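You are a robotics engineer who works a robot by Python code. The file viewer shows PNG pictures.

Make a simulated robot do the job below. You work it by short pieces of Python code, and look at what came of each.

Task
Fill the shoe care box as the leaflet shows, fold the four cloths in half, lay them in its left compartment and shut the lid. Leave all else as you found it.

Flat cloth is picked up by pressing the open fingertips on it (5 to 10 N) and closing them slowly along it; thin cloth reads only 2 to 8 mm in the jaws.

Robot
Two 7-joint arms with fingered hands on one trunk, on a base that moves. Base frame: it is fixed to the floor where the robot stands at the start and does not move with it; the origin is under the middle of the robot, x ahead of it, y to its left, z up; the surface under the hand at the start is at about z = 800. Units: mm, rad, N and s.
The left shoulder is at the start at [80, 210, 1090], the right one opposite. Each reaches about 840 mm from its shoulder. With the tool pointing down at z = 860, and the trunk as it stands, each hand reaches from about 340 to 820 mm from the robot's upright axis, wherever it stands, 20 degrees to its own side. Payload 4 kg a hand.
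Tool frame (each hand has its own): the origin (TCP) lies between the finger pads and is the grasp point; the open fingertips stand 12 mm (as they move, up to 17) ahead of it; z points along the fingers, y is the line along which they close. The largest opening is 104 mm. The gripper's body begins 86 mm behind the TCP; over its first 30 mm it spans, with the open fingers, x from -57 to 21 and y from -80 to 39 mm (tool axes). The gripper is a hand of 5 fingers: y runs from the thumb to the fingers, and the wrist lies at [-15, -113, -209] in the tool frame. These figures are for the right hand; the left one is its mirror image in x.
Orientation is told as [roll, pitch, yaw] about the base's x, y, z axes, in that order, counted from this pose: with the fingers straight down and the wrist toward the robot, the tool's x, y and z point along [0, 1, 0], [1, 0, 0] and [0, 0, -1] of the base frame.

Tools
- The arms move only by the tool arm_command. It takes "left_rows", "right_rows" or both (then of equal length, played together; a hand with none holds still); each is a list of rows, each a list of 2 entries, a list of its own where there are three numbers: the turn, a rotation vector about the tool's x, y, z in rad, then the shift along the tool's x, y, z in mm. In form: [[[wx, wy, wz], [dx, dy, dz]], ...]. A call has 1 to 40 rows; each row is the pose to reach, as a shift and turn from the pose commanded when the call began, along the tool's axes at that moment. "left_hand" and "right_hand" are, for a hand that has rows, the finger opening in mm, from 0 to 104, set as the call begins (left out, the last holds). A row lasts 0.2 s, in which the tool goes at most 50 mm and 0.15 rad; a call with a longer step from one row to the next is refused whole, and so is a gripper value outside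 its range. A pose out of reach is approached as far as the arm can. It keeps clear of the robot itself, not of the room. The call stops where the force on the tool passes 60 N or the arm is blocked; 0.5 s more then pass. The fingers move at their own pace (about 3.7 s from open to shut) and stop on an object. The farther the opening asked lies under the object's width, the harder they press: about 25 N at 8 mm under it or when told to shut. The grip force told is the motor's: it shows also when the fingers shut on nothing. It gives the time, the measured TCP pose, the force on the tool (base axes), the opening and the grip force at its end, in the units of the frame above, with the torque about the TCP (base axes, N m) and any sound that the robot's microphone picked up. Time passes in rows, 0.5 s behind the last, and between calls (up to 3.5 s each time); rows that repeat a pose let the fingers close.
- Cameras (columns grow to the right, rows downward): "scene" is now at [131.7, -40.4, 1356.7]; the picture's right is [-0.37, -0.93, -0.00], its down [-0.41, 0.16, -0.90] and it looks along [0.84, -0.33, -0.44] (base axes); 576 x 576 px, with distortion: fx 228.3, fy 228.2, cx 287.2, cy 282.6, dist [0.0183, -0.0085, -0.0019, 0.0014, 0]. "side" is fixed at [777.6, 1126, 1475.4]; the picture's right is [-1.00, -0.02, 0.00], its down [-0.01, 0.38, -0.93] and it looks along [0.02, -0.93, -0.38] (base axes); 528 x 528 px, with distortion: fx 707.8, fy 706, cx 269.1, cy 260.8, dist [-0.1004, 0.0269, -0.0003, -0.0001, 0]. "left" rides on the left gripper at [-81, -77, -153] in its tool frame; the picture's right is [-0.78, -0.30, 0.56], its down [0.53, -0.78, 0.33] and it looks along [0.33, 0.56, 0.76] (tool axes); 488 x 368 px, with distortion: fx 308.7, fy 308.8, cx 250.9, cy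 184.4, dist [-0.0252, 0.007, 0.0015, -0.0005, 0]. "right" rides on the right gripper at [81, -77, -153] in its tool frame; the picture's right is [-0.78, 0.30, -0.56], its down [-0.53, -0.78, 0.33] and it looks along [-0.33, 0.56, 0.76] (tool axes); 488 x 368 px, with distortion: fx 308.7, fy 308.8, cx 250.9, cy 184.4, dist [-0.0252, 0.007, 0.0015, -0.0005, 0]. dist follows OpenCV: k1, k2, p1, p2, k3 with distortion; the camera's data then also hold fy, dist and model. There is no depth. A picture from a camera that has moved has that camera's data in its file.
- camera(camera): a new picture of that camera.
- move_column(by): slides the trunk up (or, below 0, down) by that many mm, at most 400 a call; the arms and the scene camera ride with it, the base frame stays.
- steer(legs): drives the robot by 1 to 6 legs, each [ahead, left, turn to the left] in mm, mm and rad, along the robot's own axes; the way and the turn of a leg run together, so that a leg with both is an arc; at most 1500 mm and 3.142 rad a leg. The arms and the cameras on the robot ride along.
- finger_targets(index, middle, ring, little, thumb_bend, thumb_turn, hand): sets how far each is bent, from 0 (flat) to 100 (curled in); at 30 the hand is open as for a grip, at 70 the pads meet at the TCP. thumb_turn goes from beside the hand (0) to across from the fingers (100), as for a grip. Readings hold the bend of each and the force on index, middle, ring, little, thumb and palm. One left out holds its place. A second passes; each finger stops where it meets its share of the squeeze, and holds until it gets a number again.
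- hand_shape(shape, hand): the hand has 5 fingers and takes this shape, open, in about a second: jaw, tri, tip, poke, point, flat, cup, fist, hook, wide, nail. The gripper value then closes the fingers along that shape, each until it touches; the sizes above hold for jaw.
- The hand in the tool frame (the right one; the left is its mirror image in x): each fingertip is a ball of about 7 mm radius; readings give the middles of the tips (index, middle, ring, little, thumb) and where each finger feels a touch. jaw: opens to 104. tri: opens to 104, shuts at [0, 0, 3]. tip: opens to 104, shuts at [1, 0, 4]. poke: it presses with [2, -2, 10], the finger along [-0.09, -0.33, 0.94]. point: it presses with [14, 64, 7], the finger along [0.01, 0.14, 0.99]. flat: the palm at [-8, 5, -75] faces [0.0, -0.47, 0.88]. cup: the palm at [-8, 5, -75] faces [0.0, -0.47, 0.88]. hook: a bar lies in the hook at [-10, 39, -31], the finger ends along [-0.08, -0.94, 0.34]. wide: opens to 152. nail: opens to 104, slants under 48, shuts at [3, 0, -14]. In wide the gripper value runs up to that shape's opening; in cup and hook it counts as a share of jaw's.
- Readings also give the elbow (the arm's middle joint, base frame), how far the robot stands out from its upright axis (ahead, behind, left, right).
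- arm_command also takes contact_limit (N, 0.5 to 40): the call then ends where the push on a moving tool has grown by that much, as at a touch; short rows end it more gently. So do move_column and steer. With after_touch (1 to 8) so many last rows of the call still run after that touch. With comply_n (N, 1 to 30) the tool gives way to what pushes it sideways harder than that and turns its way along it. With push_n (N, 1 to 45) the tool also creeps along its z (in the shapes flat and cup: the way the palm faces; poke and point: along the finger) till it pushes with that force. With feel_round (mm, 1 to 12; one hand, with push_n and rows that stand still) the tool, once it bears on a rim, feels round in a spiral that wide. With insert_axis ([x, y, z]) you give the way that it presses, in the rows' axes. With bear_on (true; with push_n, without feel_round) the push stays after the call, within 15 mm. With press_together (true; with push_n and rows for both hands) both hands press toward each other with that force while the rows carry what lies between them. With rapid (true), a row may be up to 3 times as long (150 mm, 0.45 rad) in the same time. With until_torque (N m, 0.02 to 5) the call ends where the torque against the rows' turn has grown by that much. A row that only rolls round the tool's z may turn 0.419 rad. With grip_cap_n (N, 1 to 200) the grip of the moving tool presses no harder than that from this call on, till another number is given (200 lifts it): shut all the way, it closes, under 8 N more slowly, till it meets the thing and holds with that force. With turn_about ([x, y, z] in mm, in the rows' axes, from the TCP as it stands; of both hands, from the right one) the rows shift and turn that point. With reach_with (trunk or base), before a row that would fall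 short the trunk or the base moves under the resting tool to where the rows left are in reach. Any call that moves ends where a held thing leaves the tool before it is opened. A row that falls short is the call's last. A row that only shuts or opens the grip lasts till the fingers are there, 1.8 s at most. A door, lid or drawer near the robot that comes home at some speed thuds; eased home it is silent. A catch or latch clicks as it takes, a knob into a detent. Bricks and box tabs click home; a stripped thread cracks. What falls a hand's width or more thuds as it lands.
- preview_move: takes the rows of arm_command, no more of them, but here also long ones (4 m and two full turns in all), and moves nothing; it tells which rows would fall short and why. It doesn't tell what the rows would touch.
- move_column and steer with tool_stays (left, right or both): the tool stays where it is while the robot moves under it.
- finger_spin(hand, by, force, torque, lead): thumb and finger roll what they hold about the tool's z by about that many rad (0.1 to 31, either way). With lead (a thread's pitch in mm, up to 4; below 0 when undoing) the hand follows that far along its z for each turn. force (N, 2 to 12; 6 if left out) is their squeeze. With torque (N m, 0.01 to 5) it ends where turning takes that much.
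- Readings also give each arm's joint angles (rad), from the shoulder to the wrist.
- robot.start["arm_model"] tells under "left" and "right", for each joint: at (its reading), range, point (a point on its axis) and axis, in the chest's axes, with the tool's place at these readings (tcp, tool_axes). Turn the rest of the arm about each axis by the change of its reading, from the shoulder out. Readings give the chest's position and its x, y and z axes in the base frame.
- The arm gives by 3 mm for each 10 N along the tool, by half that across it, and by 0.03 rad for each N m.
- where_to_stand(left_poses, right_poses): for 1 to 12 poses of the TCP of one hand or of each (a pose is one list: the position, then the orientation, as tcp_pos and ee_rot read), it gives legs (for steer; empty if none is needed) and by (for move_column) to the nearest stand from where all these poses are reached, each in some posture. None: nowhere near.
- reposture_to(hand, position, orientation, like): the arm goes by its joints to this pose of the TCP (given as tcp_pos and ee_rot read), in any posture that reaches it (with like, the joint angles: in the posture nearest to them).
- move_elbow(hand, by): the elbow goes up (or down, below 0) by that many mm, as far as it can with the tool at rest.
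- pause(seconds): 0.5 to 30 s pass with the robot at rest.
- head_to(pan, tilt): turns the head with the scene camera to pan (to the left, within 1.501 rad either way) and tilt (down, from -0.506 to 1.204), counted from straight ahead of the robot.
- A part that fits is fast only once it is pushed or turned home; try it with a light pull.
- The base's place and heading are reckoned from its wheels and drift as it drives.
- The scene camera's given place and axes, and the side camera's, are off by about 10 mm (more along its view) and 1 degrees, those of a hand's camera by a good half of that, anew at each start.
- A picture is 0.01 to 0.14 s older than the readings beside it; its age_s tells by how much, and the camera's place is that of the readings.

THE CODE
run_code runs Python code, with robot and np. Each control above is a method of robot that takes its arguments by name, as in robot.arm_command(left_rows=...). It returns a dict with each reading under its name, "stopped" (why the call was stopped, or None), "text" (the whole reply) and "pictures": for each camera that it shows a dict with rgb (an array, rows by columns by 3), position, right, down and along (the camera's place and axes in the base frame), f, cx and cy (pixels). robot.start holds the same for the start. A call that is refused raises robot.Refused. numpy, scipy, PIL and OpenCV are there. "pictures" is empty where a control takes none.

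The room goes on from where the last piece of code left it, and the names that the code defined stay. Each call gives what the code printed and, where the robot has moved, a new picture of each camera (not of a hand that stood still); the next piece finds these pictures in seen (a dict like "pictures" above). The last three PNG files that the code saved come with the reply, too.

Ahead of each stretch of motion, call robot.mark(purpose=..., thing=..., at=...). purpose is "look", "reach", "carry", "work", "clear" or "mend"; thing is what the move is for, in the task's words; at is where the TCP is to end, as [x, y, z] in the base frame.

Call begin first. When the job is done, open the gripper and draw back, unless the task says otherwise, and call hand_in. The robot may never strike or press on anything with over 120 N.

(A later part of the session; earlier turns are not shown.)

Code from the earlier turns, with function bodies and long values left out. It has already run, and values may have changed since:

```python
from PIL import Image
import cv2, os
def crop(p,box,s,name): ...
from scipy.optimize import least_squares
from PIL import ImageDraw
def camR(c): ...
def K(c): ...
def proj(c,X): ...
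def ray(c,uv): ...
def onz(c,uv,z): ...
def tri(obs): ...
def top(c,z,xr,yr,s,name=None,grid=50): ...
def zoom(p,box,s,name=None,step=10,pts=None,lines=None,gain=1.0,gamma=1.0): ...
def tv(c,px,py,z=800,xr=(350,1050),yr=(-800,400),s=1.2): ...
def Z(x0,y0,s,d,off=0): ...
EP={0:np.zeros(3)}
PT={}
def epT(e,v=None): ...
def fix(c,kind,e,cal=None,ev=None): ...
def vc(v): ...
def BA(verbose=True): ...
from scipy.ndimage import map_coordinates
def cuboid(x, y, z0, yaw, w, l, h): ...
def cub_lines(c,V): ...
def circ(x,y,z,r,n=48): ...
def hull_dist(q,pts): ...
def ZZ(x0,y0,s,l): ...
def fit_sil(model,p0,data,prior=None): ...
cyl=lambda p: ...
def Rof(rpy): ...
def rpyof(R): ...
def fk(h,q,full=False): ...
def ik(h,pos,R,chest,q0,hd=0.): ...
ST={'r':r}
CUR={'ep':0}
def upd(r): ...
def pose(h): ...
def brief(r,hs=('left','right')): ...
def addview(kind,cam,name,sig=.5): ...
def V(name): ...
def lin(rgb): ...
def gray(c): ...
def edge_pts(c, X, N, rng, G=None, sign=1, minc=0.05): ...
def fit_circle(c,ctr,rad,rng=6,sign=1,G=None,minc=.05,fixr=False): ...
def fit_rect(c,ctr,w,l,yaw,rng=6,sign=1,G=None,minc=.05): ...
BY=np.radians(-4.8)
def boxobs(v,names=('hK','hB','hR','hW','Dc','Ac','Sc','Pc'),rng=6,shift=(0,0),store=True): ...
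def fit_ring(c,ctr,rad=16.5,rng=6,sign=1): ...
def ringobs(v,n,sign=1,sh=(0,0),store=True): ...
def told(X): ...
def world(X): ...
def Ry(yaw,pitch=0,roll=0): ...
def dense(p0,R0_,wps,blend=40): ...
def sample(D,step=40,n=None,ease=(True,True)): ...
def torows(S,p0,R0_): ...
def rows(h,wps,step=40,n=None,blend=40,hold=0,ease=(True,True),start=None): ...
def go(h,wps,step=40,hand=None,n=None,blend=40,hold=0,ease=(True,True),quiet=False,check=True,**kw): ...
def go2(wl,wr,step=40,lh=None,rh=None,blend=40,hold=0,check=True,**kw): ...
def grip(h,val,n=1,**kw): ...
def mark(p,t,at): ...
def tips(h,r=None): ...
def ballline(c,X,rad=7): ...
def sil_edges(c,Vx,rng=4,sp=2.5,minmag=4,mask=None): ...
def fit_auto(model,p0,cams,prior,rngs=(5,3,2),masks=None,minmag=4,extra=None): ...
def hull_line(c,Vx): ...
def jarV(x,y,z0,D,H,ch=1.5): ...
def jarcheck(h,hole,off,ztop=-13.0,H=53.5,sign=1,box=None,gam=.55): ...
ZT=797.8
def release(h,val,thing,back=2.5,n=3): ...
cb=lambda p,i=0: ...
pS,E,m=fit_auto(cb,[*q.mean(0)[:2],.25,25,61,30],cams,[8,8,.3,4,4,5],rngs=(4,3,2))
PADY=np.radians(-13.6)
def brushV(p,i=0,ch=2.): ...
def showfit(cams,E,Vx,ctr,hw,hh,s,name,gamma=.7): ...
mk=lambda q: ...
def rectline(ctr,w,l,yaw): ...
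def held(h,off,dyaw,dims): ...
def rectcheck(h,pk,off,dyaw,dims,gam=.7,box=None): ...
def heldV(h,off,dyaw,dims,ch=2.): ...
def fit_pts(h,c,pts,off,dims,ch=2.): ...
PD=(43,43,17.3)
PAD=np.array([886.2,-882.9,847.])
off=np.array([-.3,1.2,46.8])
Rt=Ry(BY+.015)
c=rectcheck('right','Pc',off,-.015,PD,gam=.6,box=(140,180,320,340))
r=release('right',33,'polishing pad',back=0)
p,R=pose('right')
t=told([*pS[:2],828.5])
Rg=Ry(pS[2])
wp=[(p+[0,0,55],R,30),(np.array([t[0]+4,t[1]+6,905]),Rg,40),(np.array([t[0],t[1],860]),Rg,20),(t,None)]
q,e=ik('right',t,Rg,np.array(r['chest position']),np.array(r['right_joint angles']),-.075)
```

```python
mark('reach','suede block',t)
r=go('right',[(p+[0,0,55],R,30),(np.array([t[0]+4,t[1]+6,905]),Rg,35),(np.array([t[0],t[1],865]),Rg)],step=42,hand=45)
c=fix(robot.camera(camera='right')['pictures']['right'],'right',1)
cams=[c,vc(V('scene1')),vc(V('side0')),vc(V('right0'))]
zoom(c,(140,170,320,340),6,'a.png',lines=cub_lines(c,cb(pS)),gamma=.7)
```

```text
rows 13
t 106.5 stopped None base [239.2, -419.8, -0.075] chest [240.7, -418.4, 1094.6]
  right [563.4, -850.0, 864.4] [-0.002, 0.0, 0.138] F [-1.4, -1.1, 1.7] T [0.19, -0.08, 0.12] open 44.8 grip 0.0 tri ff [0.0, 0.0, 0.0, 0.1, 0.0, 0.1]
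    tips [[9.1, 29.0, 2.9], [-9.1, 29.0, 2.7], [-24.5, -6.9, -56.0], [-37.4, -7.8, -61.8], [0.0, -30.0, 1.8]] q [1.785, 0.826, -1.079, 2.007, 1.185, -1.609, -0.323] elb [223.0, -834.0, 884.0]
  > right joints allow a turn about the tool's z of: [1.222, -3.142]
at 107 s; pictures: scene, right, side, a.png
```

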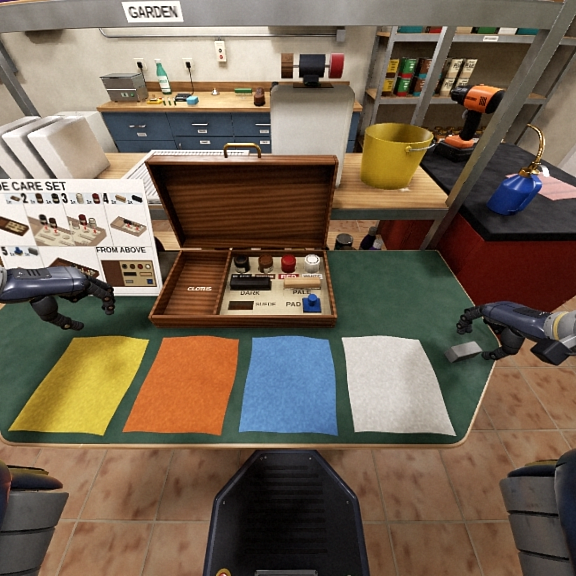

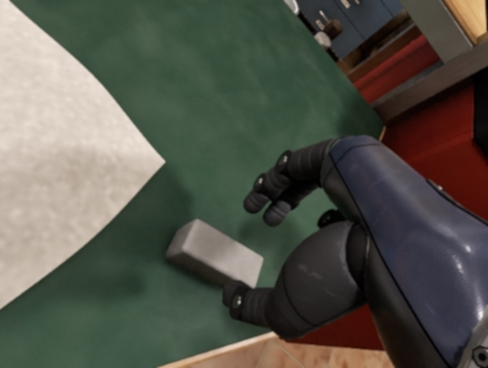

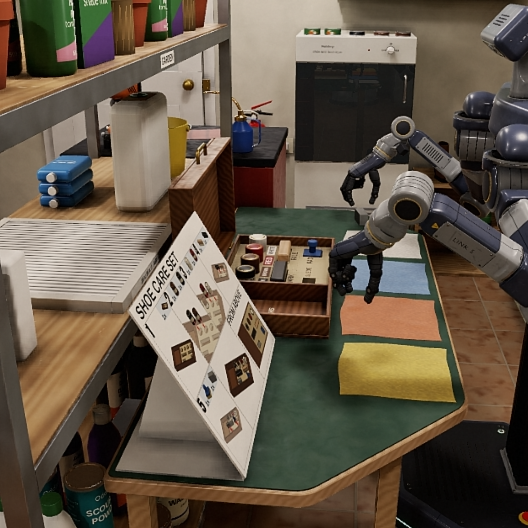

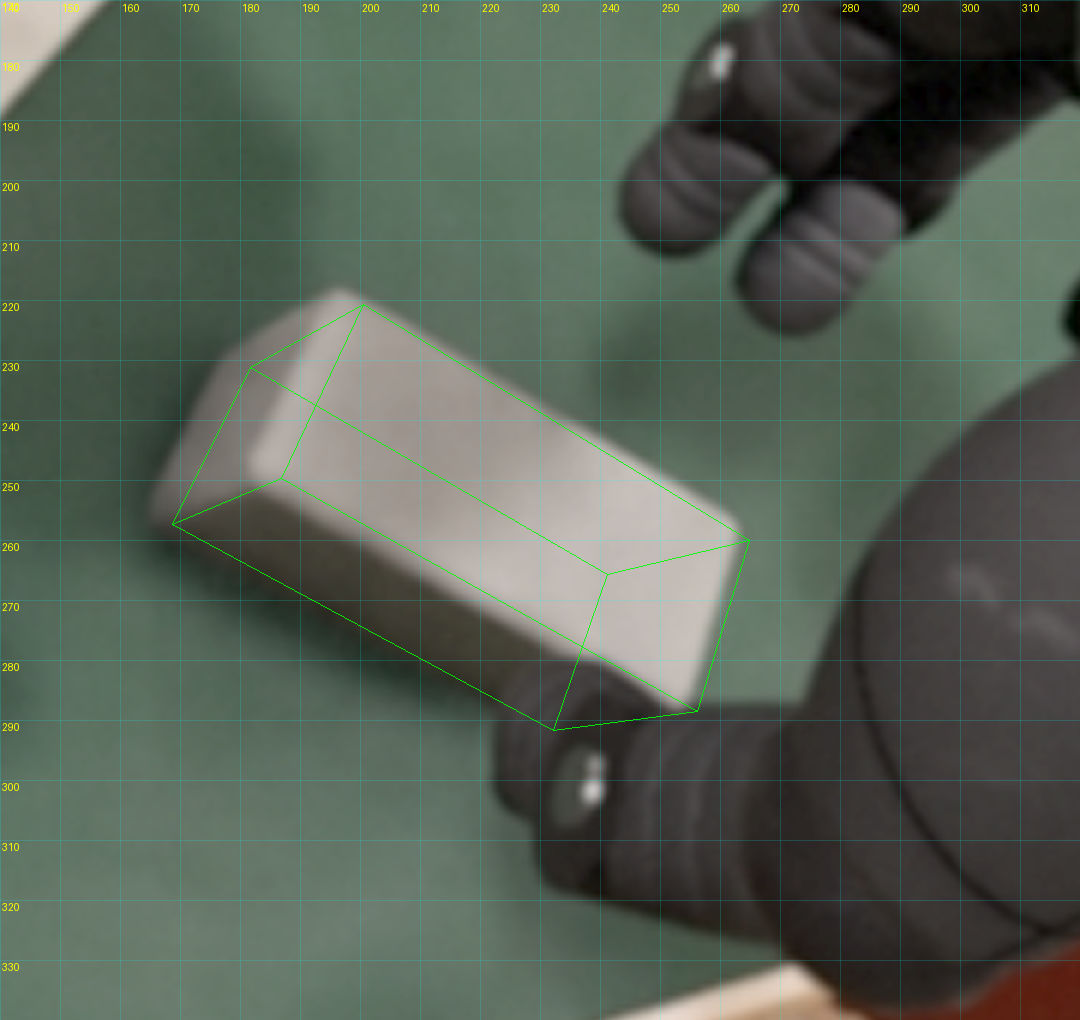

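```python
pts=ZZ(140,170,6,[(400,320),(550,407),(700,495),(728,600),(705,675),(280,318),(195,410),(165,475),(250,577),(420,668)])
s=least_squares(lambda q:np.concatenate([hull_dist(proj(c,brushV(q,ch=1)),pts),(q[3:]-[24.3,60.5,33])/[1,1,1]]),pS,x_scale=[1,1,.02,1,1,1]); pS=s.x; print(pS,np.degrees(pS[2]),s.fun)
assert np.hypot(pS[0]-563.7,pS[1]+846.5)<3
t=told([*pS[:2],828.]); Rg=Ry(pS[2])
mark('reach','suede block',t)
r=go('right',[(t+[0,0,20],Rg,8),(t,None)],step=20)
r=grip('right',10,grip_cap_n=12)
SD=tuple(pS[3:]); c=fix(robot.camera(camera='right')['pictures']['right'],'right',1)
p,R=pose('right'); off=R.T@(told([*pS[:2],ZT])-p); print(off)
zoom(c,(150,180,310,320),6,'a.png',lines=cub_lines(c,held('right',off,0,SD)),gamma=.7)
```

```text
[ 563.6 -846.9    0.2   24.9   62.    34.2] 9.034508991880099 [ 0.   0.2  0.2  0.7  0.5  0.   0.7  0.4 -0.   0.5  0.6  1.5  1.2]
rows 4
t 107.7 stopped None base [239.2, -419.8, -0.075] chest [240.8, -418.3, 1094.1]
  right [564.1, -848.2, 828.6] [0.002, 0.002, 0.159] F [-0.1, 0.8, 2.4] T [-0.13, 0.14, 0.05] open 44.8 grip 0.2 tri ff [0.0, 0.1, 0.0, 0.1, 0.1, 0.0]
    tips [[9.1, 29.0, 2.9], [-9.1, 29.0, 2.7], [-24.5, -6.9, -56.0], [-37.4, -7.8, -61.8], [0.0, -30.0, 1.8]] q [1.751, 0.618, -1.012, 1.983, 1.03, -1.669, -0.487] elb [244.0, -788.9, 843.0]
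  > right joints allow a turn about the tool's z of: [1.396, -3.142]
t 109.0 stopped None base [239.2, -419.8, -0.075] chest [240.8, -418.3, 1094.1]
  right [564.1, -848.3, 828.6] [0.0, 0.002, 0.159] F [0.1, 0.4, 2.0] T [-0.06, 0.09, 0.07] open 23.0 grip 12.0 tri ff [5.4, 4.1, 0.0, 0.0, 9.7, 0.0]
    tips [[9.6, 16.8, 4.2], [-8.4, 17.3, 3.2], [-24.8, -6.8, -60.3], [-36.4, -8.0, -66.3], [0.1, -18.3, 1.7]] q [1.751, 0.618, -1.014, 1.984, 1.03, -1.669, -0.485] elb [243.0, -789.0, 844.0]
  > right_touch: [[9.3, 12.0, 3.7], [-9.4, 11.5, 2.7], -, -, [0.5, -14.6, 1.8]]
  > right joints allow a turn about the tool's z of: [1.396, -3.142]
[-0.2 -0.3 30.8]
at 109 s; pictures: scene, right, side, a.png
```

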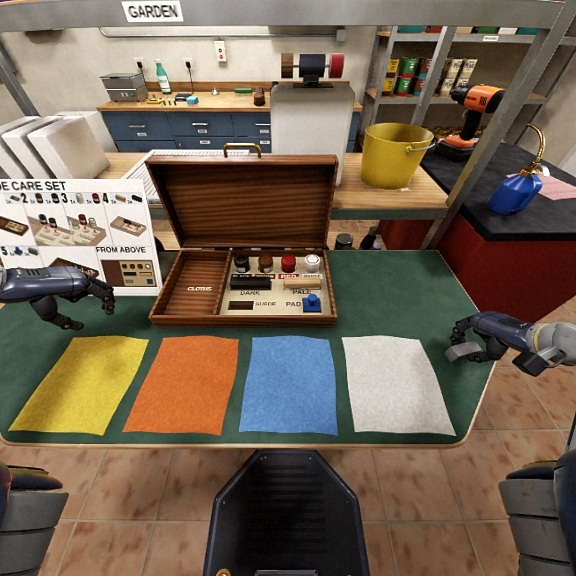

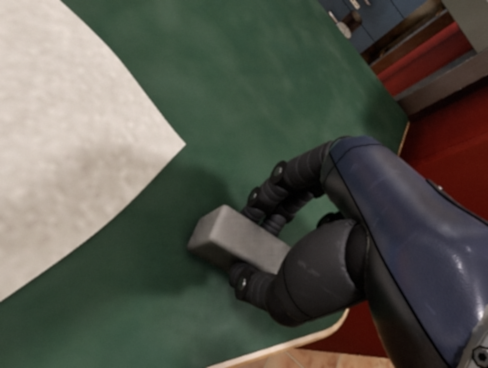

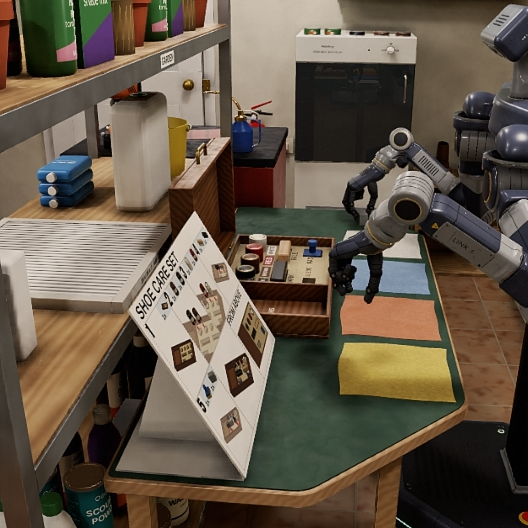

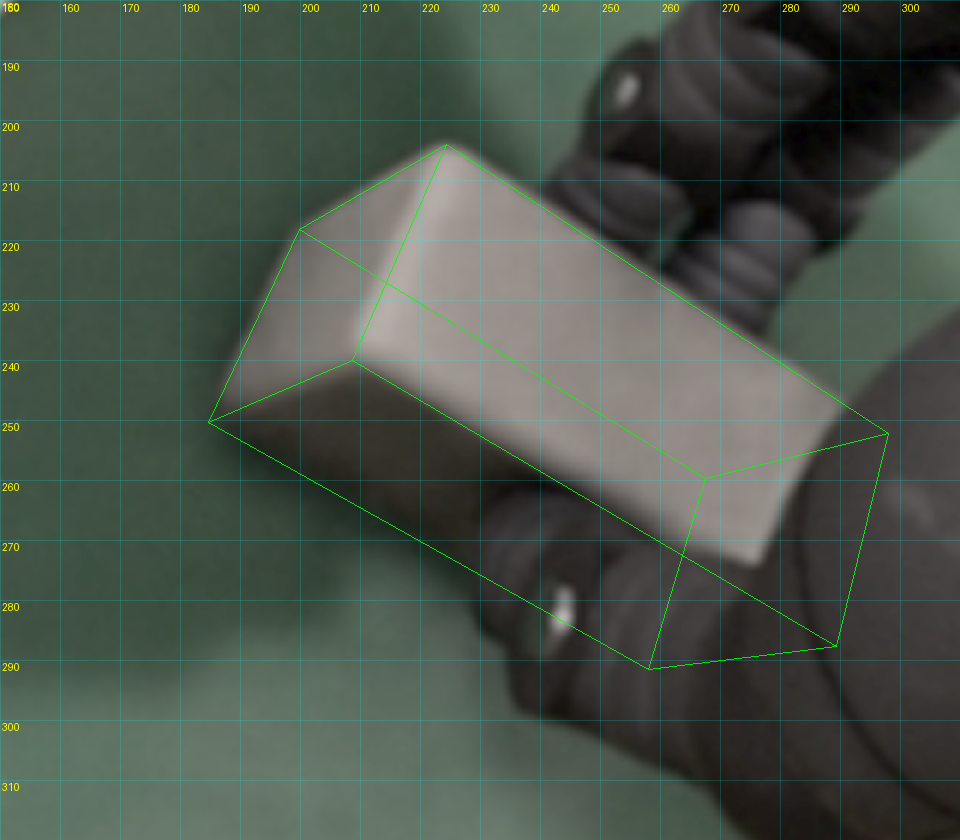

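```python
off=np.array([-.4,-.1,30.8]); Rt=Ry(BY); t=told(PT['Sc'])-Rt@[off[0],off[1],0]+[-.5,0,0]; t[2]=864
p,R=pose('right')
mark('carry','suede block',[t[0],t[1],838])
r=go('right',[(np.array([p[0]+3,p[1]+3,905]),R,35),(np.array([690,-560,912]),Ry(-.03),60),(np.array([t[0]-2,t[1]-8,903]),Rt,30),(t,None)],step=42)
c=rectcheck('right','Sc',off,0,SD,gam=.7,box=(140,180,320,330))
```

```text
rows 18
t 113.8 stopped None base [239.2, -419.8, -0.075] chest [241.9, -416.9, 1094.3]
  right [728.8, -342.3, 864.9] [-0.002, -0.003, -0.084] F [-1.4, -2.0, -0.1] T [0.27, -0.16, 0.2] open 21.4 grip 12.0 tri ff [5.2, 4.3, 0.0, 0.0, 9.6, 0.0]
    tips [[8.8, 15.7, 4.0], [-9.0, 16.7, 4.7], [-24.7, -5.1, -65.1], [-36.0, -5.1, -70.1], [-0.8, -18.8, 1.6]] q [-0.171, 1.164, -1.154, 1.457, 0.431, -1.77, 1.283] elb [575.0, -628.0, 969.0]
  > right_touch: [[9.2, 10.5, 4.2], [-8.4, 11.4, 2.7], -, -, [-1.3, -13.5, 3.1]]
  > right joints allow a turn about the tool's z of: [1.571, -2.793]
bottom-pocket [-0.5 -1.   9.1] yaw err -0.012845479098915811
at 114 s; pictures: scene, right, side, a.png, b.png
```

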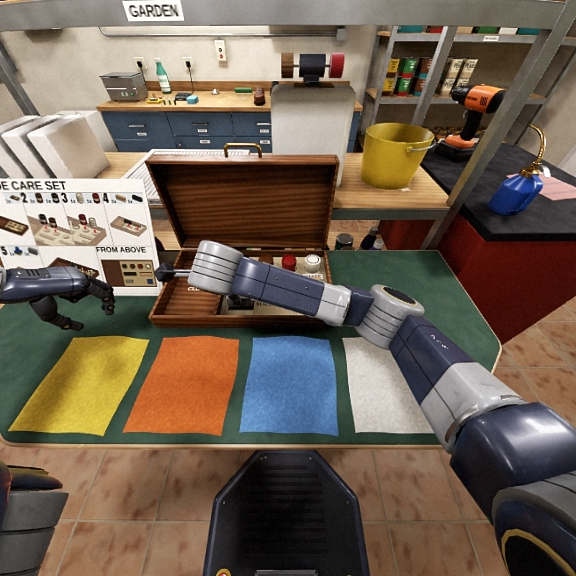

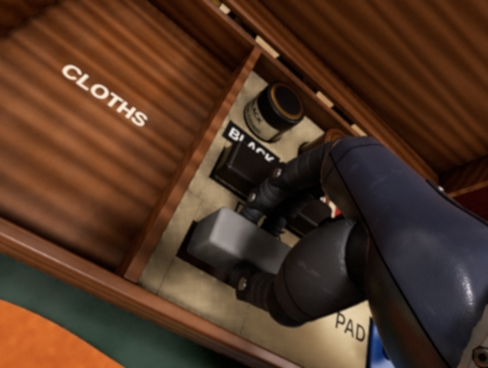

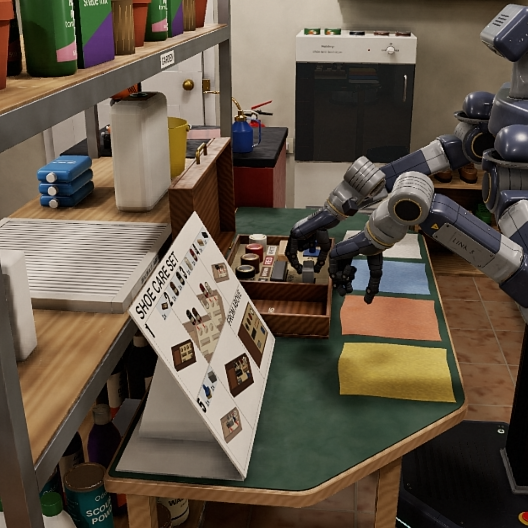

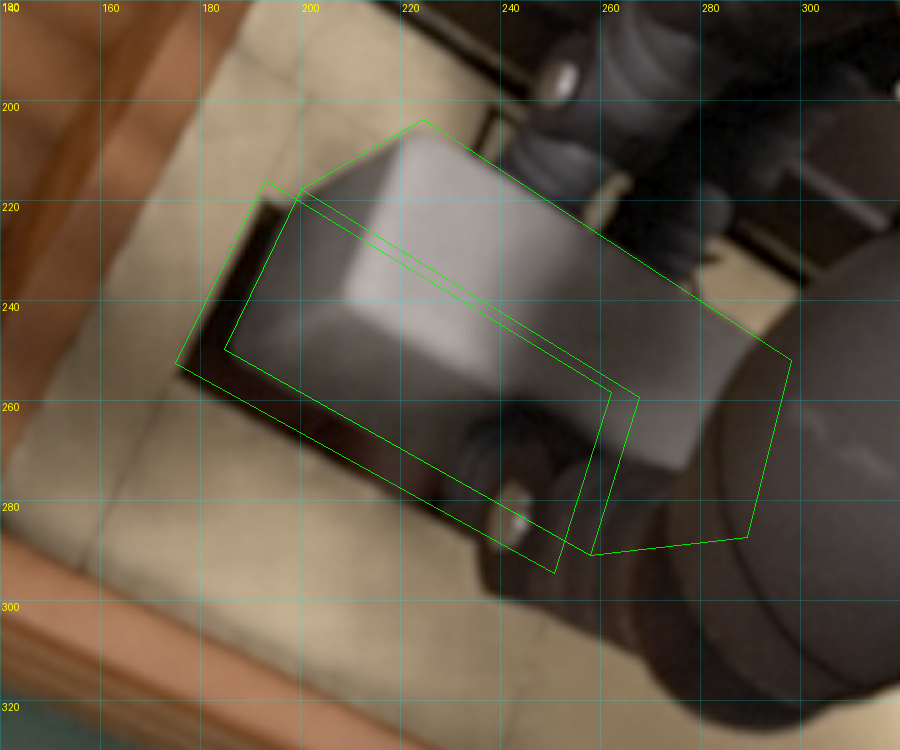

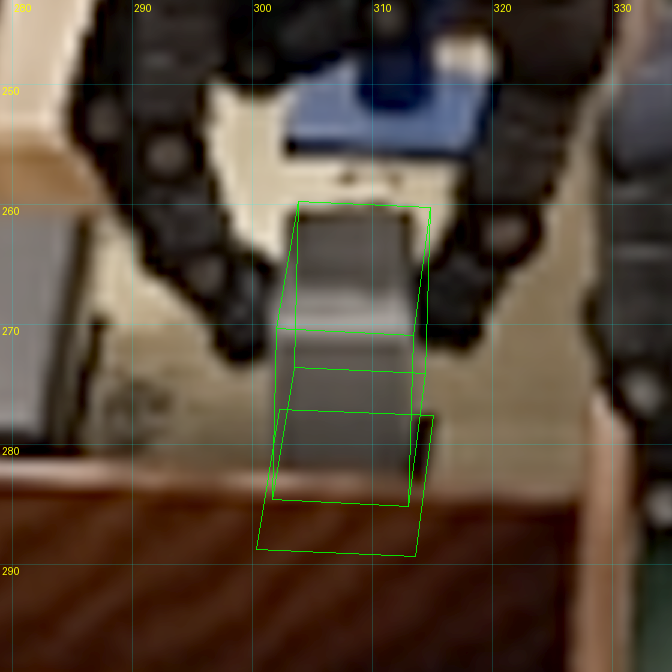

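```python
cbox=c
p,R=pose('right'); t=p+[-.4,.6,0]
r=go('right',[(np.array([t[0],t[1],861]),Ry(BY-.018),2),(np.array([t[0],t[1],833]),None)],step=8,contact_limit=7)
if r['right_tcp_pos'][2]<841:
    r=release('right',32,'suede block',back=1)
# box frame and compartment
EX=np.array([np.cos(BY),np.sin(BY),0]); EY=np.array([-np.sin(BY),np.cos(BY),0]); BO=PT['Dc']*[1,1,0]
def B(u,v,z): return BO+u*EX+v*EY+[0,0,z]
def toB(X): d=np.array(X)-BO; return np.array([d@EX,d@EY,X[2]])
def topB(c,z,ur,vr,s,name=None,grid=20,gamma=1.,lines=None):
    us=np.arange(ur[1],ur[0],-1/s); vs=np.arange(vr[1],vr[0],-1/s); U,Vv=np.meshgrid(us,vs,indexing='ij')
    uv=proj(c,BO+U[...,None]*EX+Vv[...,None]*EY+np.array([0,0,z])).astype(np.float32)
    im=cv2.remap(np.ascontiguousarray(c['rgb']),uv[...,0],uv[...,1],cv2.INTER_CUBIC)
    im=Image.fromarray((255*(im/255.)**gamma).astype(np.uint8)); d=ImageDraw.Draw(im,'RGBA')
    if grid:
        for x in range(int(np.ceil(ur[0]/grid))*grid,int(ur[1])+1,grid):
            q=(ur[1]-x)*s; d.line([(0,q),(im.width,q)],fill=(0,255,255,55)); d.text((2,q),str(x),fill=(255,255,0,255))
        for y in range(int(np.ceil(vr[0]/grid))*grid,int(vr[1])+1,grid):
            q=(vr[1]-y)*s; d.line([(q,0),(q,im.height)],fill=(0,255,255,55)); d.text((q+2,2),str(y),fill=(255,255,0,255))
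    if name: im.save(name)
    return im
topB(vc(V('left0')),847,(-160,160),(20,280),3,'a.png',gamma=.6); topB(vc(V('right0')),847,(-160,160),(-260,280),2.4,'b.png',gamma=.6)
topB(vc(V('scene1')),799,(-420,-100),(-480,520),1.4,'c.png')
for n in sorted(PT):
    if n[0] in 'YOBW' and len(n)==3: print(n,toB(PT[n]))
```

```text
rows 7
t 116.0 stopped stopped in row 7 (right hand): the force on the tool changed by as much as was asked; the commanded pose now lies on the row's line, as far along as the tool got base [239.2, -419.8, -0.075] chest [241.8, -416.9, 1094.3]
  right [727.8, -341.0, 839.1] [0.003, 0.0, -0.101] F [-0.3, 0.1, 0.4] T [0.05, -0.04, 0.13] open 21.8 grip 12.5 tri ff [6.1, 4.4, 0.0, 0.1, 10.8, 0.0]
    tips [[8.1, 16.3, 3.7], [-9.9, 16.4, 3.3], [-24.5, -4.1, -66.2], [-37.0, -5.2, -70.7], [-0.9, -18.4, 3.5]] q [-0.169, 1.11, -1.175, 1.443, 0.387, -1.731, 1.311] elb [568.0, -629.0, 954.0]
  > right_touch: [[8.1, 11.1, 4.2], [-9.0, 11.8, 2.7], -, -, [0.0, -14.0, 2.4]]
  > right joints allow a turn about the tool's z of: [1.571, -2.793]
  > stopped in row 7 (right hand): the force on the tool changed by as much as was asked; the commanded pose now lies on the row's line, as far along as the tool got
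t 117.3 stopped None base [239.2, -419.8, -0.075] chest [241.7, -416.9, 1094.4]
  right [727.7, -341.0, 839.0] [0.003, 0.0, -0.101] F [-0.5, 0.1, 1.9] T [0.06, -0.09, 0.15] open 32.0 grip 0.0 tri ff [0.7, 0.0, 0.0, 0.0, 0.4, 0.0]
    tips [[9.3, 20.8, 3.9], [-8.7, 21.4, 2.9], [-24.5, -4.1, -66.2], [-37.0, -5.2, -70.7], [-0.6, -24.3, 2.7]] q [-0.169, 1.108, -1.176, 1.443, 0.386, -1.73, 1.311] elb [568.0, -629.0, 954.0]
  > right_touch: [[12.6, 21.3, 12.2], -, -, -, [2.5, -27.9, 12.0]]
  > right joints allow a turn about the tool's z of: [1.571, -2.793]
Bfl [-147.4  -14.1  798.6]
Bfr [-152.8 -203.   798.5]
Bnl [-345.3   -9.3  798.5]
Bnr [-350.2 -196.2  798.6]
Ofl [-147.6  205.3  798.6]
Ofr [-152.9   16.7  798.7]
Onl [-345.5  211.7  798.5]
Onr [-350.3   23.4  798.6]
Wfl [-147.3 -234.1  798.6]
Wfr [-152.8 -422.6  798.7]
Wnl [-345.  -227.9  798.5]
Wnr [-350.5 -417.2  798.5]
Yfl [-147.8  425.6  798.5]
Yfr [-152.9  237.2  798.4]
Ynl [-345.4  430.7  798.6]
Ynr [-351.4  243.5  798.5]
at 117 s; pictures: scene, right, side, a.png, b.png, c.png
```

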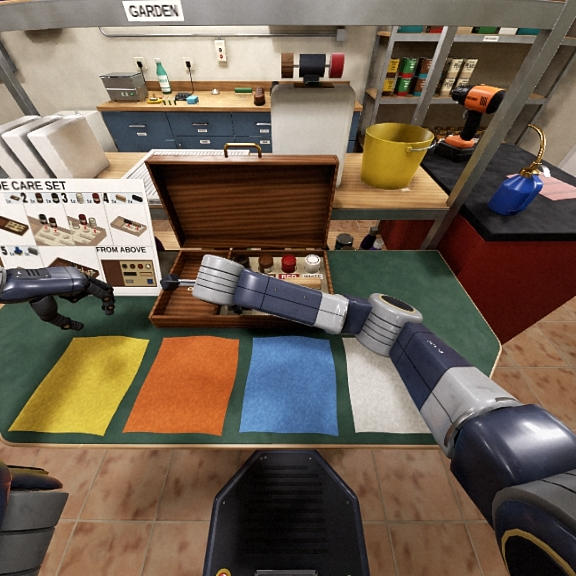

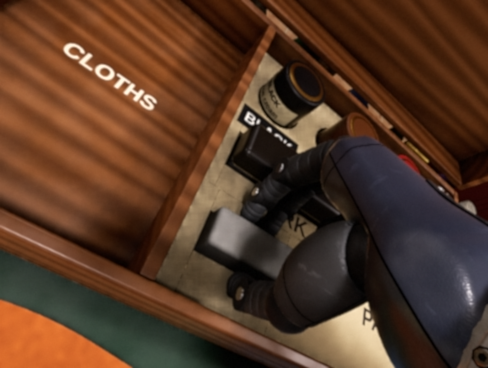

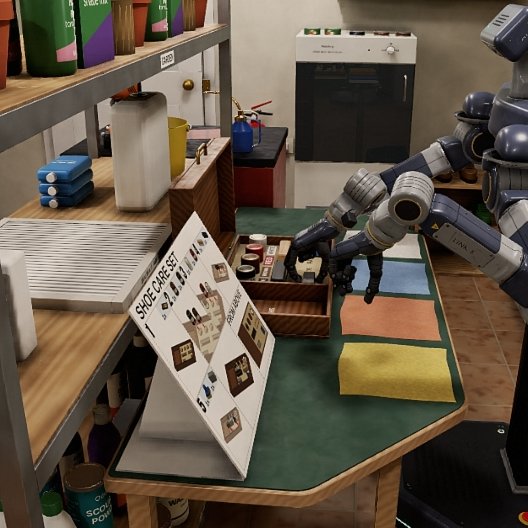

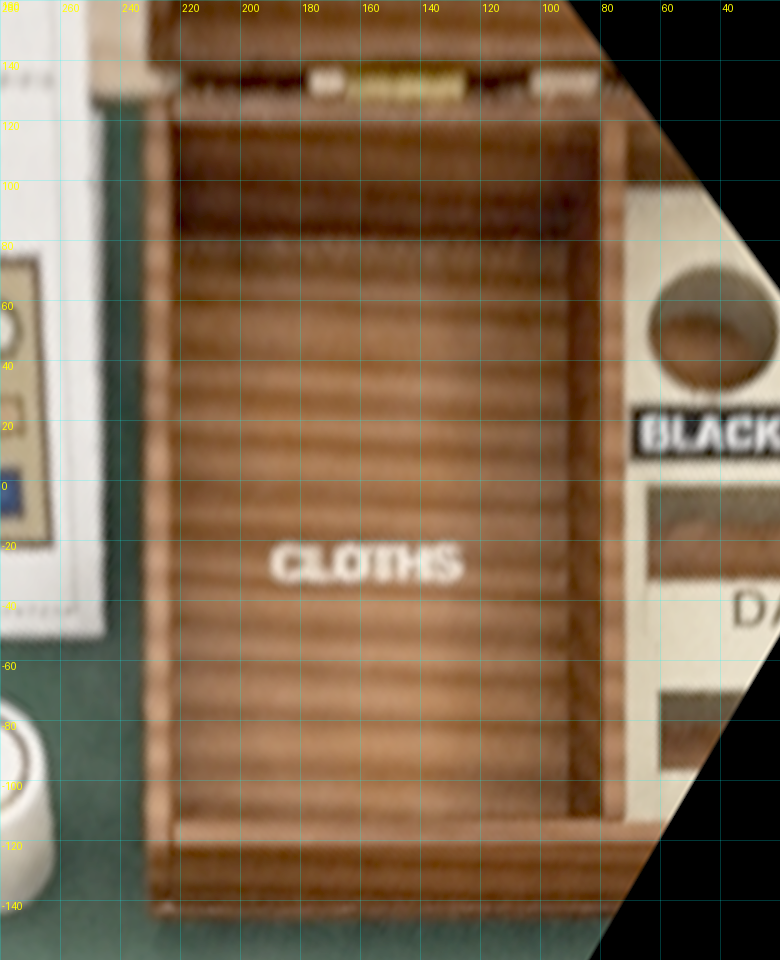

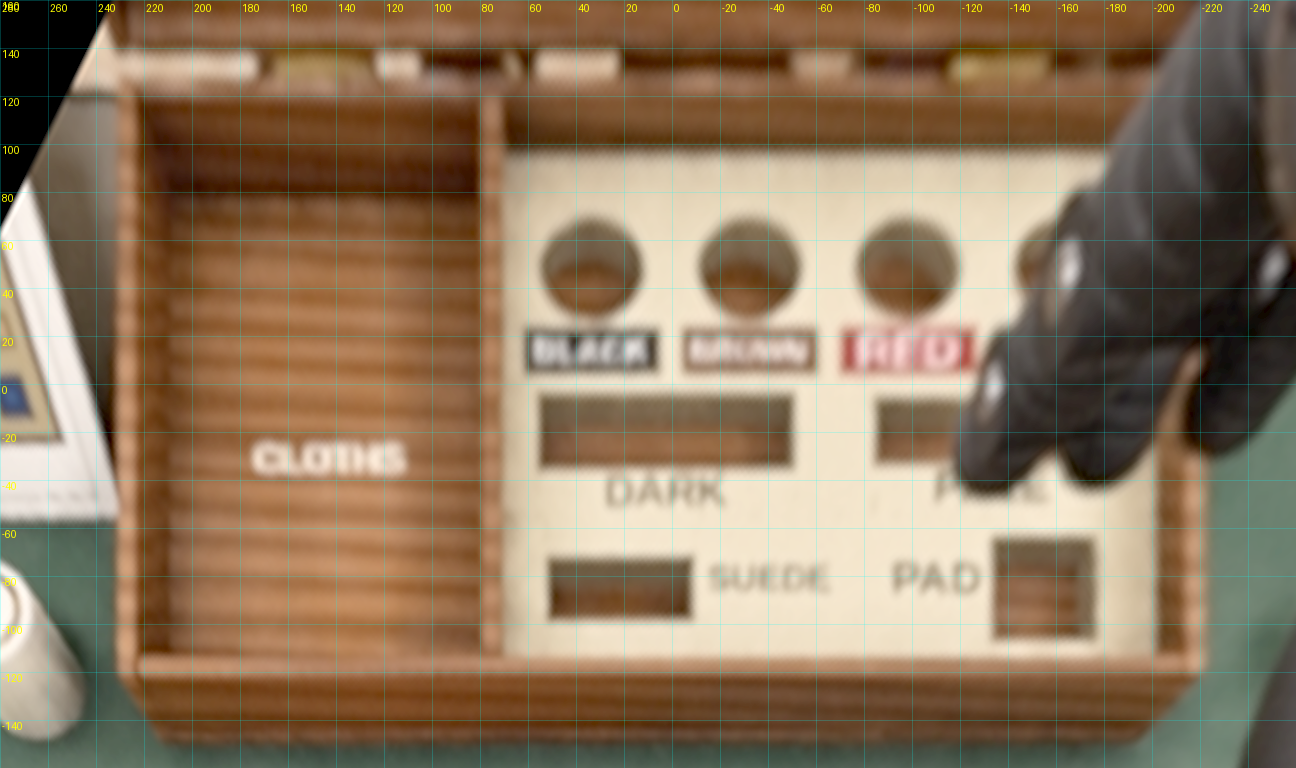

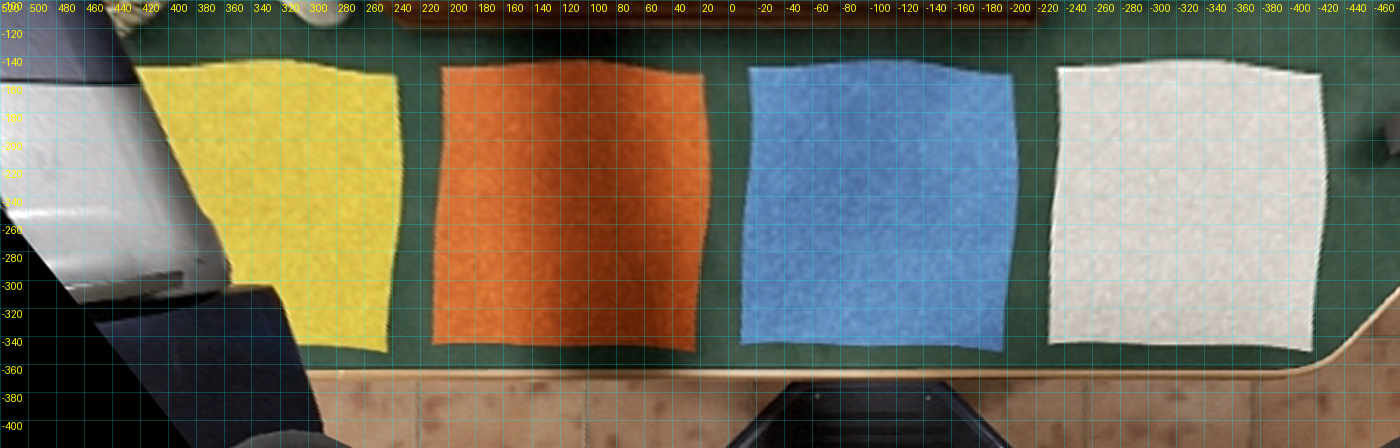

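```python
print(toB([*ST['r']['robot x, y, heading'][:2],0]))
YL=BY-np.pi/2; YR=BY+np.pi/2
qL=np.array(ST['r']['left_joint angles']); qR=np.array(ST['r']['right_joint angles'])
def test(bu,bv,u,v,z,dz=0,near='left'):
    ch=B(bu+4,bv,1093+dz); out=[]
    for h,yaw,q0 in (('left',YL,np.array([.6,1.2,-1.3,1.6,1.5,-1.5,-.6])),('right',YR,np.array([.6,1.2,-1.3,1.6,1.5,-1.5,-.6]))):
        du=-55 if h==near else 55
        q,e=ik(h,B(u+du,v,z),Ry(yaw),ch,q0,BY); f=fk(h,q,True)
        print('  ',h,np.round(q,2).tolist(),round(e,1),'elbow rel',np.round(f[2][3]+[0,0,1093+dz]),'d',round(np.linalg.norm(f[2][5]-f[2][1])))
for bu in (-620,-680,-740):
    print('pinch',bu); test(bu,-105,-247,-105,812)
for bu,bv in ((-510,130),(-550,130),(-510,60)):
    for z,v in ((950,80),(825,170)):
        print('lay',bu,bv,z); test(bu,bv,3.5,v,z)
cw=vc(V('right2')); topB(vc(V('left2')),799,(-230,-130),(180,440),5,'a.png',grid=10)
```

```text
[-550.2 -100.1    0. ]
pinch -620
   left [0.71, 1.05, -1.57, 2.04, 1.29, -1.19, -0.31] 0.0 elbow rel [261. 396. 943.] d 280
   right [0.56, 1.1, -1.39, 1.64, 1.47, -1.22, -0.62] 0.0 elbow rel [ 292. -368.  956.] d 381
pinch -680
   left [0.63, 1.08, -1.47, 1.83, 1.4, -1.2, -0.48] 0.0 elbow rel [278. 383. 949.] d 335
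   right [0.45, 1.14, -1.3, 1.37, 1.54, -1.25, -0.78] 0.0 elbow rel [ 313. -343.  965.] d 438
pinch -740
   left [0.54, 1.11, -1.38, 1.59, 1.48, -1.22, -0.64] 0.0 elbow rel [297. 365. 957.] d 391
   right [0.3, 1.19, -1.2, 1.07, 1.58, -1.29, -0.95] 0.0 elbow rel [ 335. -309.  977.] d 496
lay -510 130 950
   left [0.3, 1.43, -1.17, 1.44, 1.67, -1.37, -0.47] 0.0 elbow rel [ 355.  317. 1045.] d 424
   right [0.36, 1.48, -1.12, 0.99, 1.77, -1.52, -0.94] 0.0 elbow rel [ 350. -330. 1059.] d 509
lay -510 130 825
   left [0.62, 1.16, -1.35, 1.55, 1.58, -1.28, -0.75] 0.0 elbow rel [289. 385. 969.] d 401
   right [0.14, 1.25, -1.14, 0.9, 1.57, -1.29, -0.97] 0.0 elbow rel [ 354. -267.  991.] d 524
lay -550 130 950
   left [0.24, 1.45, -1.14, 1.26, 1.68, -1.4, -0.59] 0.0 elbow rel [ 361.  300. 1048.] d 462
   right [0.23, 1.52, -1.07, 0.71, 1.73, -1.56, -1.08] 0.0 elbow rel [ 364. -294. 1069.] d 548
lay -550 130 825
   left [0.53, 1.18, -1.3, 1.37, 1.61, -1.3, -0.85] 0.0 elbow rel [306. 367. 975.] d 440
   right [0.01, 1.31, -1.04, 0.59, 1.57, -1.33, -1.13] 0.0 elbow rel [ 364. -230. 1006.] d 562
lay -510 60 950
   left [0.51, 1.43, -1.18, 1.53, 1.76, -1.41, -0.57] 0.0 elbow rel [ 327.  372. 1044.] d 405
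   right [0.18, 1.48, -1.09, 0.92, 1.7, -1.47, -0.86] 0.0 elbow rel [ 367. -281. 1059.] d 520
lay -510 60 825
   left [0.81, 1.17, -1.38, 1.57, 1.67, -1.34, -0.9] 0.0 elbow rel [253. 424. 973.] d 397
   right [-0.06, 1.27, -1.08, 0.73, 1.52, -1.25, -0.94] 0.0 elbow rel [ 362. -208.  998.] d 546
at 117 s; pictures: a.png
```

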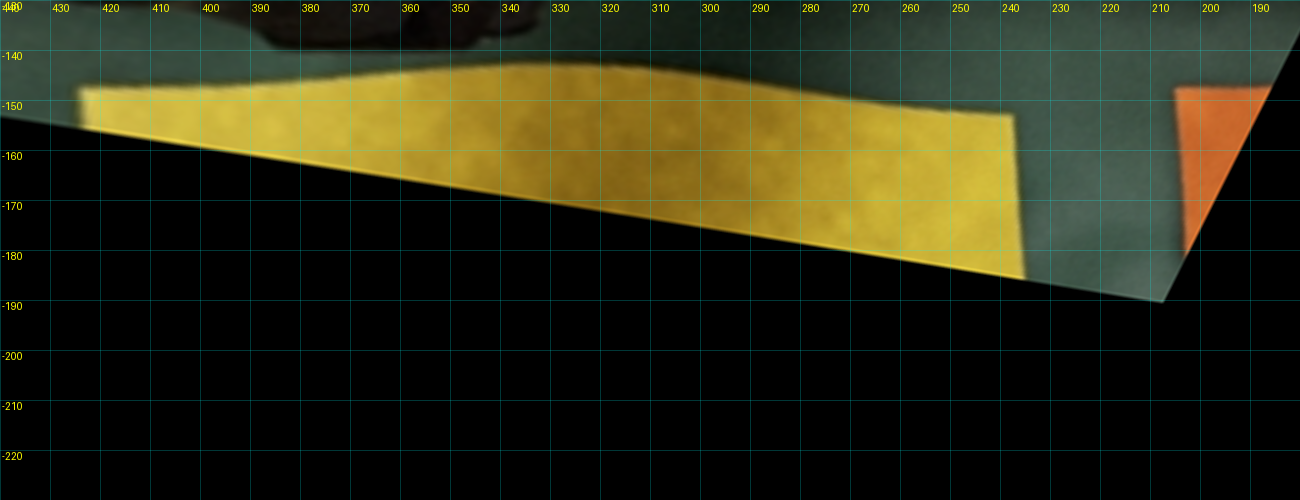

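```python
for nm,bu,bv,v in (('white',-550,-100,-325.5),('blue',-550,-100,-105.5),('blue',-540,130,-105.5),('orange',-540,130,114.5),('yellow',-540,130,334.5)):
    for near in ('left','right'):
        print(nm,bu,bv,'near',near); test(bu,bv,-247,v,812,near=near)
print('lay near right'); test(-540,130,3.5,80,950,near='right'); test(-540,130,3.5,170,825,near='right')
def pair(u,v,z,yaw=0.,half=55):
    d=np.cos(yaw)*EX+np.sin(yaw)*EY; c=B(u,v,z); e=EP[CUR['ep']][2]
    return (told(c-half*d),Ry(YL+yaw-e)),(told(c+half*d),Ry(YR+yaw-e))
for v in (-325.5,-105.5):
    a,b=pair(-247,v,860); a2,b2=pair(-247,v,812)
    p,R=pose('right')
    wl=[a,a2]; wr=[(p+[0,0,70],R),b,b2]
    n=30
    print(v,robot.preview_move(left_rows=rows('left',wl,n=n),right_rows=rows('right',wr,n=n))['text'])
```

```text
white -550 -100 near left
   left [-0.24, 1.07, -1.36, 1.65, 0.94, -1.16, 0.22] 0.0 elbow rel [336. 169. 946.] d 378
   right [1.38, 1.19, -1.57, 1.86, 1.79, -1.39, -1.14] 0.0 elbow rel [ 110. -486.  982.] d 328
white -550 -100 near right
   left [-0.18, 1.14, -1.28, 1.36, 1.17, -1.1, -0.15] 0.0 elbow rel [346. 182. 962.] d 441
   right [1.74, 1.45, -1.87, 2.2, 1.92, -1.14, -1.25] 0.0 elbow rel [   9. -500. 1065.] d 235
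blue -550 -100 near left
   left [0.73, 1.01, -1.7, 2.26, 1.1, -1.19, -0.08] 0.0 elbow rel [254. 396. 935.] d 221
   right [0.69, 1.07, -1.51, 1.91, 1.38, -1.2, -0.45] 0.0 elbow rel [ 266. -392.  948.] d 314
blue -550 -100 near right
   left [0.64, 1.07, -1.5, 1.89, 1.36, -1.19, -0.41] 0.0 elbow rel [275. 384. 947.] d 318
   right [0.81, 1.02, -1.72, 2.28, 1.13, -1.18, -0.13] 0.0 elbow rel [ 241. -408.  939.] d 215
blue -540 130 near left
   left [-0.28, 1.08, -1.36, 1.63, 0.92, -1.16, 0.25] 0.0 elbow rel [334. 157. 947.] d 382
   right [1.44, 1.2, -1.59, 1.87, 1.81, -1.4, -1.17] 0.0 elbow rel [  95. -489.  987.] d 323
blue -540 130 near right
   left [-0.21, 1.14, -1.28, 1.35, 1.15, -1.09, -0.12] 0.0 elbow rel [345. 173. 963.] d 442
   right [1.79, 1.51, -1.9, 2.21, 1.97, -1.12, -1.33] 0.0 elbow rel [  -5. -497. 1081.] d 234
orange -540 130 near left
   left [0.67, 0.99, -1.7, 2.27, 1.05, -1.2, -0.01] 0.0 elbow rel [262. 385. 931.] d 218
   right [0.75, 1.06, -1.53, 1.96, 1.38, -1.2, -0.45] 0.0 elbow rel [ 256. -402.  948.] d 302
orange -540 130 near right
   left [0.61, 1.06, -1.5, 1.92, 1.32, -1.19, -0.36] 0.0 elbow rel [279. 378. 945.] d 312
   right [0.87, 1.03, -1.77, 2.32, 1.12, -1.16, -0.13] 0.0 elbow rel [ 230. -418.  942.] d 203
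yellow -540 130 near left
   left [1.7, 1.47, -1.9, 2.28, 1.87, -1.07, -1.16] 0.0 elbow rel [  19.  505. 1068.] d 214
   right [-0.1, 1.11, -1.31, 1.47, 1.16, -1.11, -0.12] 0.0 elbow rel [ 345. -202.  957.] d 418
yellow -540 130 near right
   left [1.37, 1.18, -1.59, 1.93, 1.75, -1.35, -1.06] 0.0 elbow rel [114. 487. 979.] d 310
   right [-0.17, 1.05, -1.4, 1.75, 0.92, -1.18, 0.25] 0.0 elbow rel [ 335. -186.  941.] d 353
lay near right
   left [0.01, 1.52, -1.03, 0.64, 1.63, -1.48, -0.96] 0.0 elbow rel [ 376.  230. 1069.] d 556
   right [0.55, 1.44, -1.17, 1.42, 1.8, -1.45, -0.71] 0.0 elbow rel [ 321. -378. 1047.] d 430
   left [0.25, 1.27, -1.12, 0.79, 1.63, -1.38, -1.15] 0.0 elbow rel [349. 298. 998.] d 539
   right [0.33, 1.18, -1.27, 1.33, 1.52, -1.24, -0.7] 0.0 elbow rel [ 331. -315.  973.] d 447
-325.5 every row is in reach
left fingertips at the last pose, as now bent (base frame): [[456.0, -691.0, 808.0], [474.0, -694.0, 808.0], [493.0, -662.0, 868.0], [504.0, -662.0, 874.0], [470.0, -640.0, 809.0]]
right fingertips at the last pose, as now bent (base frame): [[570.0, -654.0, 808.0], [588.0, -656.0, 809.0], [601.0, -682.0, 878.0], [613.0, -684.0, 883.0], [576.0, -701.0, 809.0]]
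-105.5 every row is in reach
left fingertips at the last pose, as now bent (base frame): [[475.0, -472.0, 808.0], [493.0, -475.0, 808.0], [511.0, -443.0, 868.0], [522.0, -443.0, 874.0], [488.0, -421.0, 809.0]]
right fingertips at the last pose, as now bent (base frame): [[588.0, -435.0, 808.0], [606.0, -437.0, 809.0], [620.0, -463.0, 878.0], [632.0, -465.0, 883.0], [594.0, -482.0, 809.0]]
at 117 s; pictures: scene, side
```

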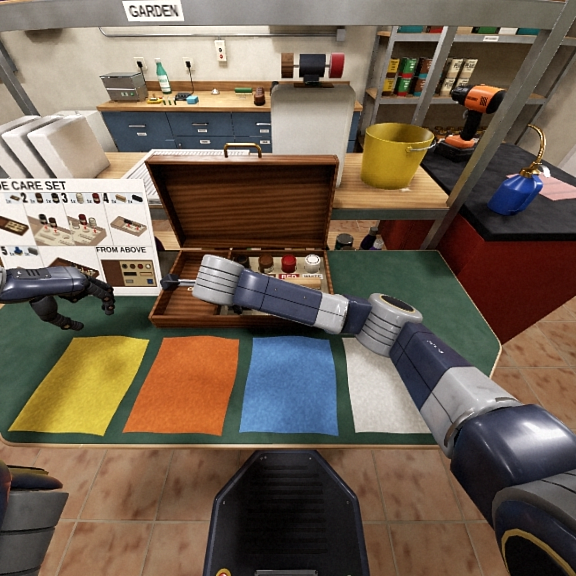

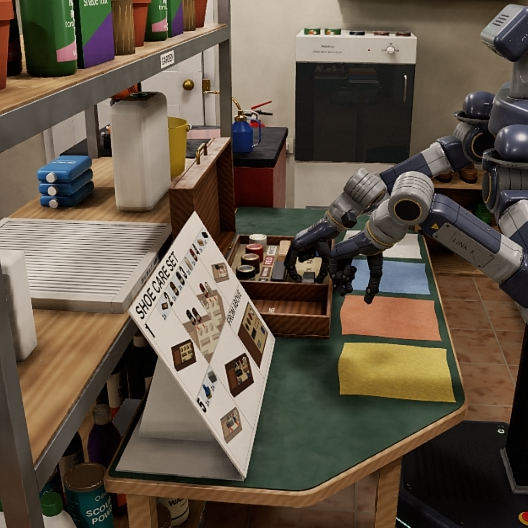

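```python
def cloth_line(c,vc0,z=798.6):
    us=np.arange(-335,-160,8.); mids=[]; ws=[]
    im=c['rgb'].astype(float)
    for u in us:
        e=[]
        for sg in (1,-1):
            ts=np.arange(80,110,.25); uv=proj(c,np.array([B(u,vc0+sg*t,z) for t in ts]))
            I=np.stack([map_coordinates(im[...,j],[uv[:,1],uv[:,0]],order=3) for j in range(3)],1)
            g=np.linalg.norm(I[8:]-I[:-8],axis=1); k=g.argmax(); a,b=max(0,k-8),min(len(g),k+9); w=g[a:b]**3; e.append(vc0+sg*(w*ts[4:-4][a:b]).sum()/w.sum())
        mids.append(np.mean(e)); ws.append(e[0]-e[1])
    k=np.polyfit(us+247,mids,1); return k[1],np.arctan(k[0]),np.mean(ws),np.std(mids-np.polyval(k,us+247))
cs3=vc(V('scene3'))
CL={n:cloth_line(cs3,v) for n,v in (('white',-325.5),('blue',-105.5),('orange',114.5),('yellow',334.5))}
for n in CL: print(n,np.round(CL[n],3).tolist())
v0,ya=CL['white'][:2]
a,b=pair(-247,v0,850,ya); a2,b2=pair(-247,v0,816,ya); p,R=pose('right')
mark('reach','white cloth',a2[0])
r=go2([(np.array([545,-330,925]),Ry(-1.25),120),(a[0]+[0,15,25],a[1],30),a2],[(p+[0,0,65],R,30),(np.array([630,-600,910]),Ry(.9),80),(b[0]+[0,-5,25],b[1],30),b2],step=42,lh=46,rh=46)
```

```text
white [-328.318, -0.054, 190.947, 0.989]
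blue [-108.005, -0.054, 190.503, 1.066]
orange [112.436, -0.054, 190.408, 1.134]
yellow [332.246, -0.059, 190.312, 0.997]
rows 19
t 122.2 stopped None base [239.2, -419.8, -0.075] chest [241.5, -420.2, 1093.9]
  left [467.8, -666.8, 816.0] [-0.002, 0.002, -1.709] F [-1.6, -0.8, 1.5] T [0.04, -0.28, -0.04] open 44.0 grip 0.0 tri ff [0.1, 0.0, 0.0, 0.0, 0.0, 0.1]
    tips [[-8.6, 30.1, 3.5], [9.0, 29.6, 3.2], [25.1, -7.1, -56.2], [35.3, -8.3, -61.9], [0.3, -30.9, 2.7]] q [-0.22, 1.218, -1.485, 1.634, 1.089, -1.04, 0.22] elb [610.0, -279.0, 989.0]
  right [576.2, -682.4, 816.0] [-0.004, 0.0, 1.436] F [0.2, 0.2, 2.1] T [-0.12, -0.01, 0.25] open 46.6 grip 0.1 tri ff [0.0, 0.0, 0.0, 0.0, 0.0, 0.0]
    tips [[8.5, 30.2, 3.9], [-8.6, 30.4, 3.6], [-25.2, -7.3, -54.9], [-35.7, -8.0, -62.5], [-0.1, -30.9, 3.0]] q [1.368, 0.864, -1.281, 1.876, 1.536, -1.719, -1.08] elb [311.0, -859.0, 895.0]
  > left joints allow a turn about the tool's z of: [1.396, -1.047]
  > right joints allow a turn about the tool's z of: [1.745, -2.618]
at 122 s; pictures: scene, right, left, side
```

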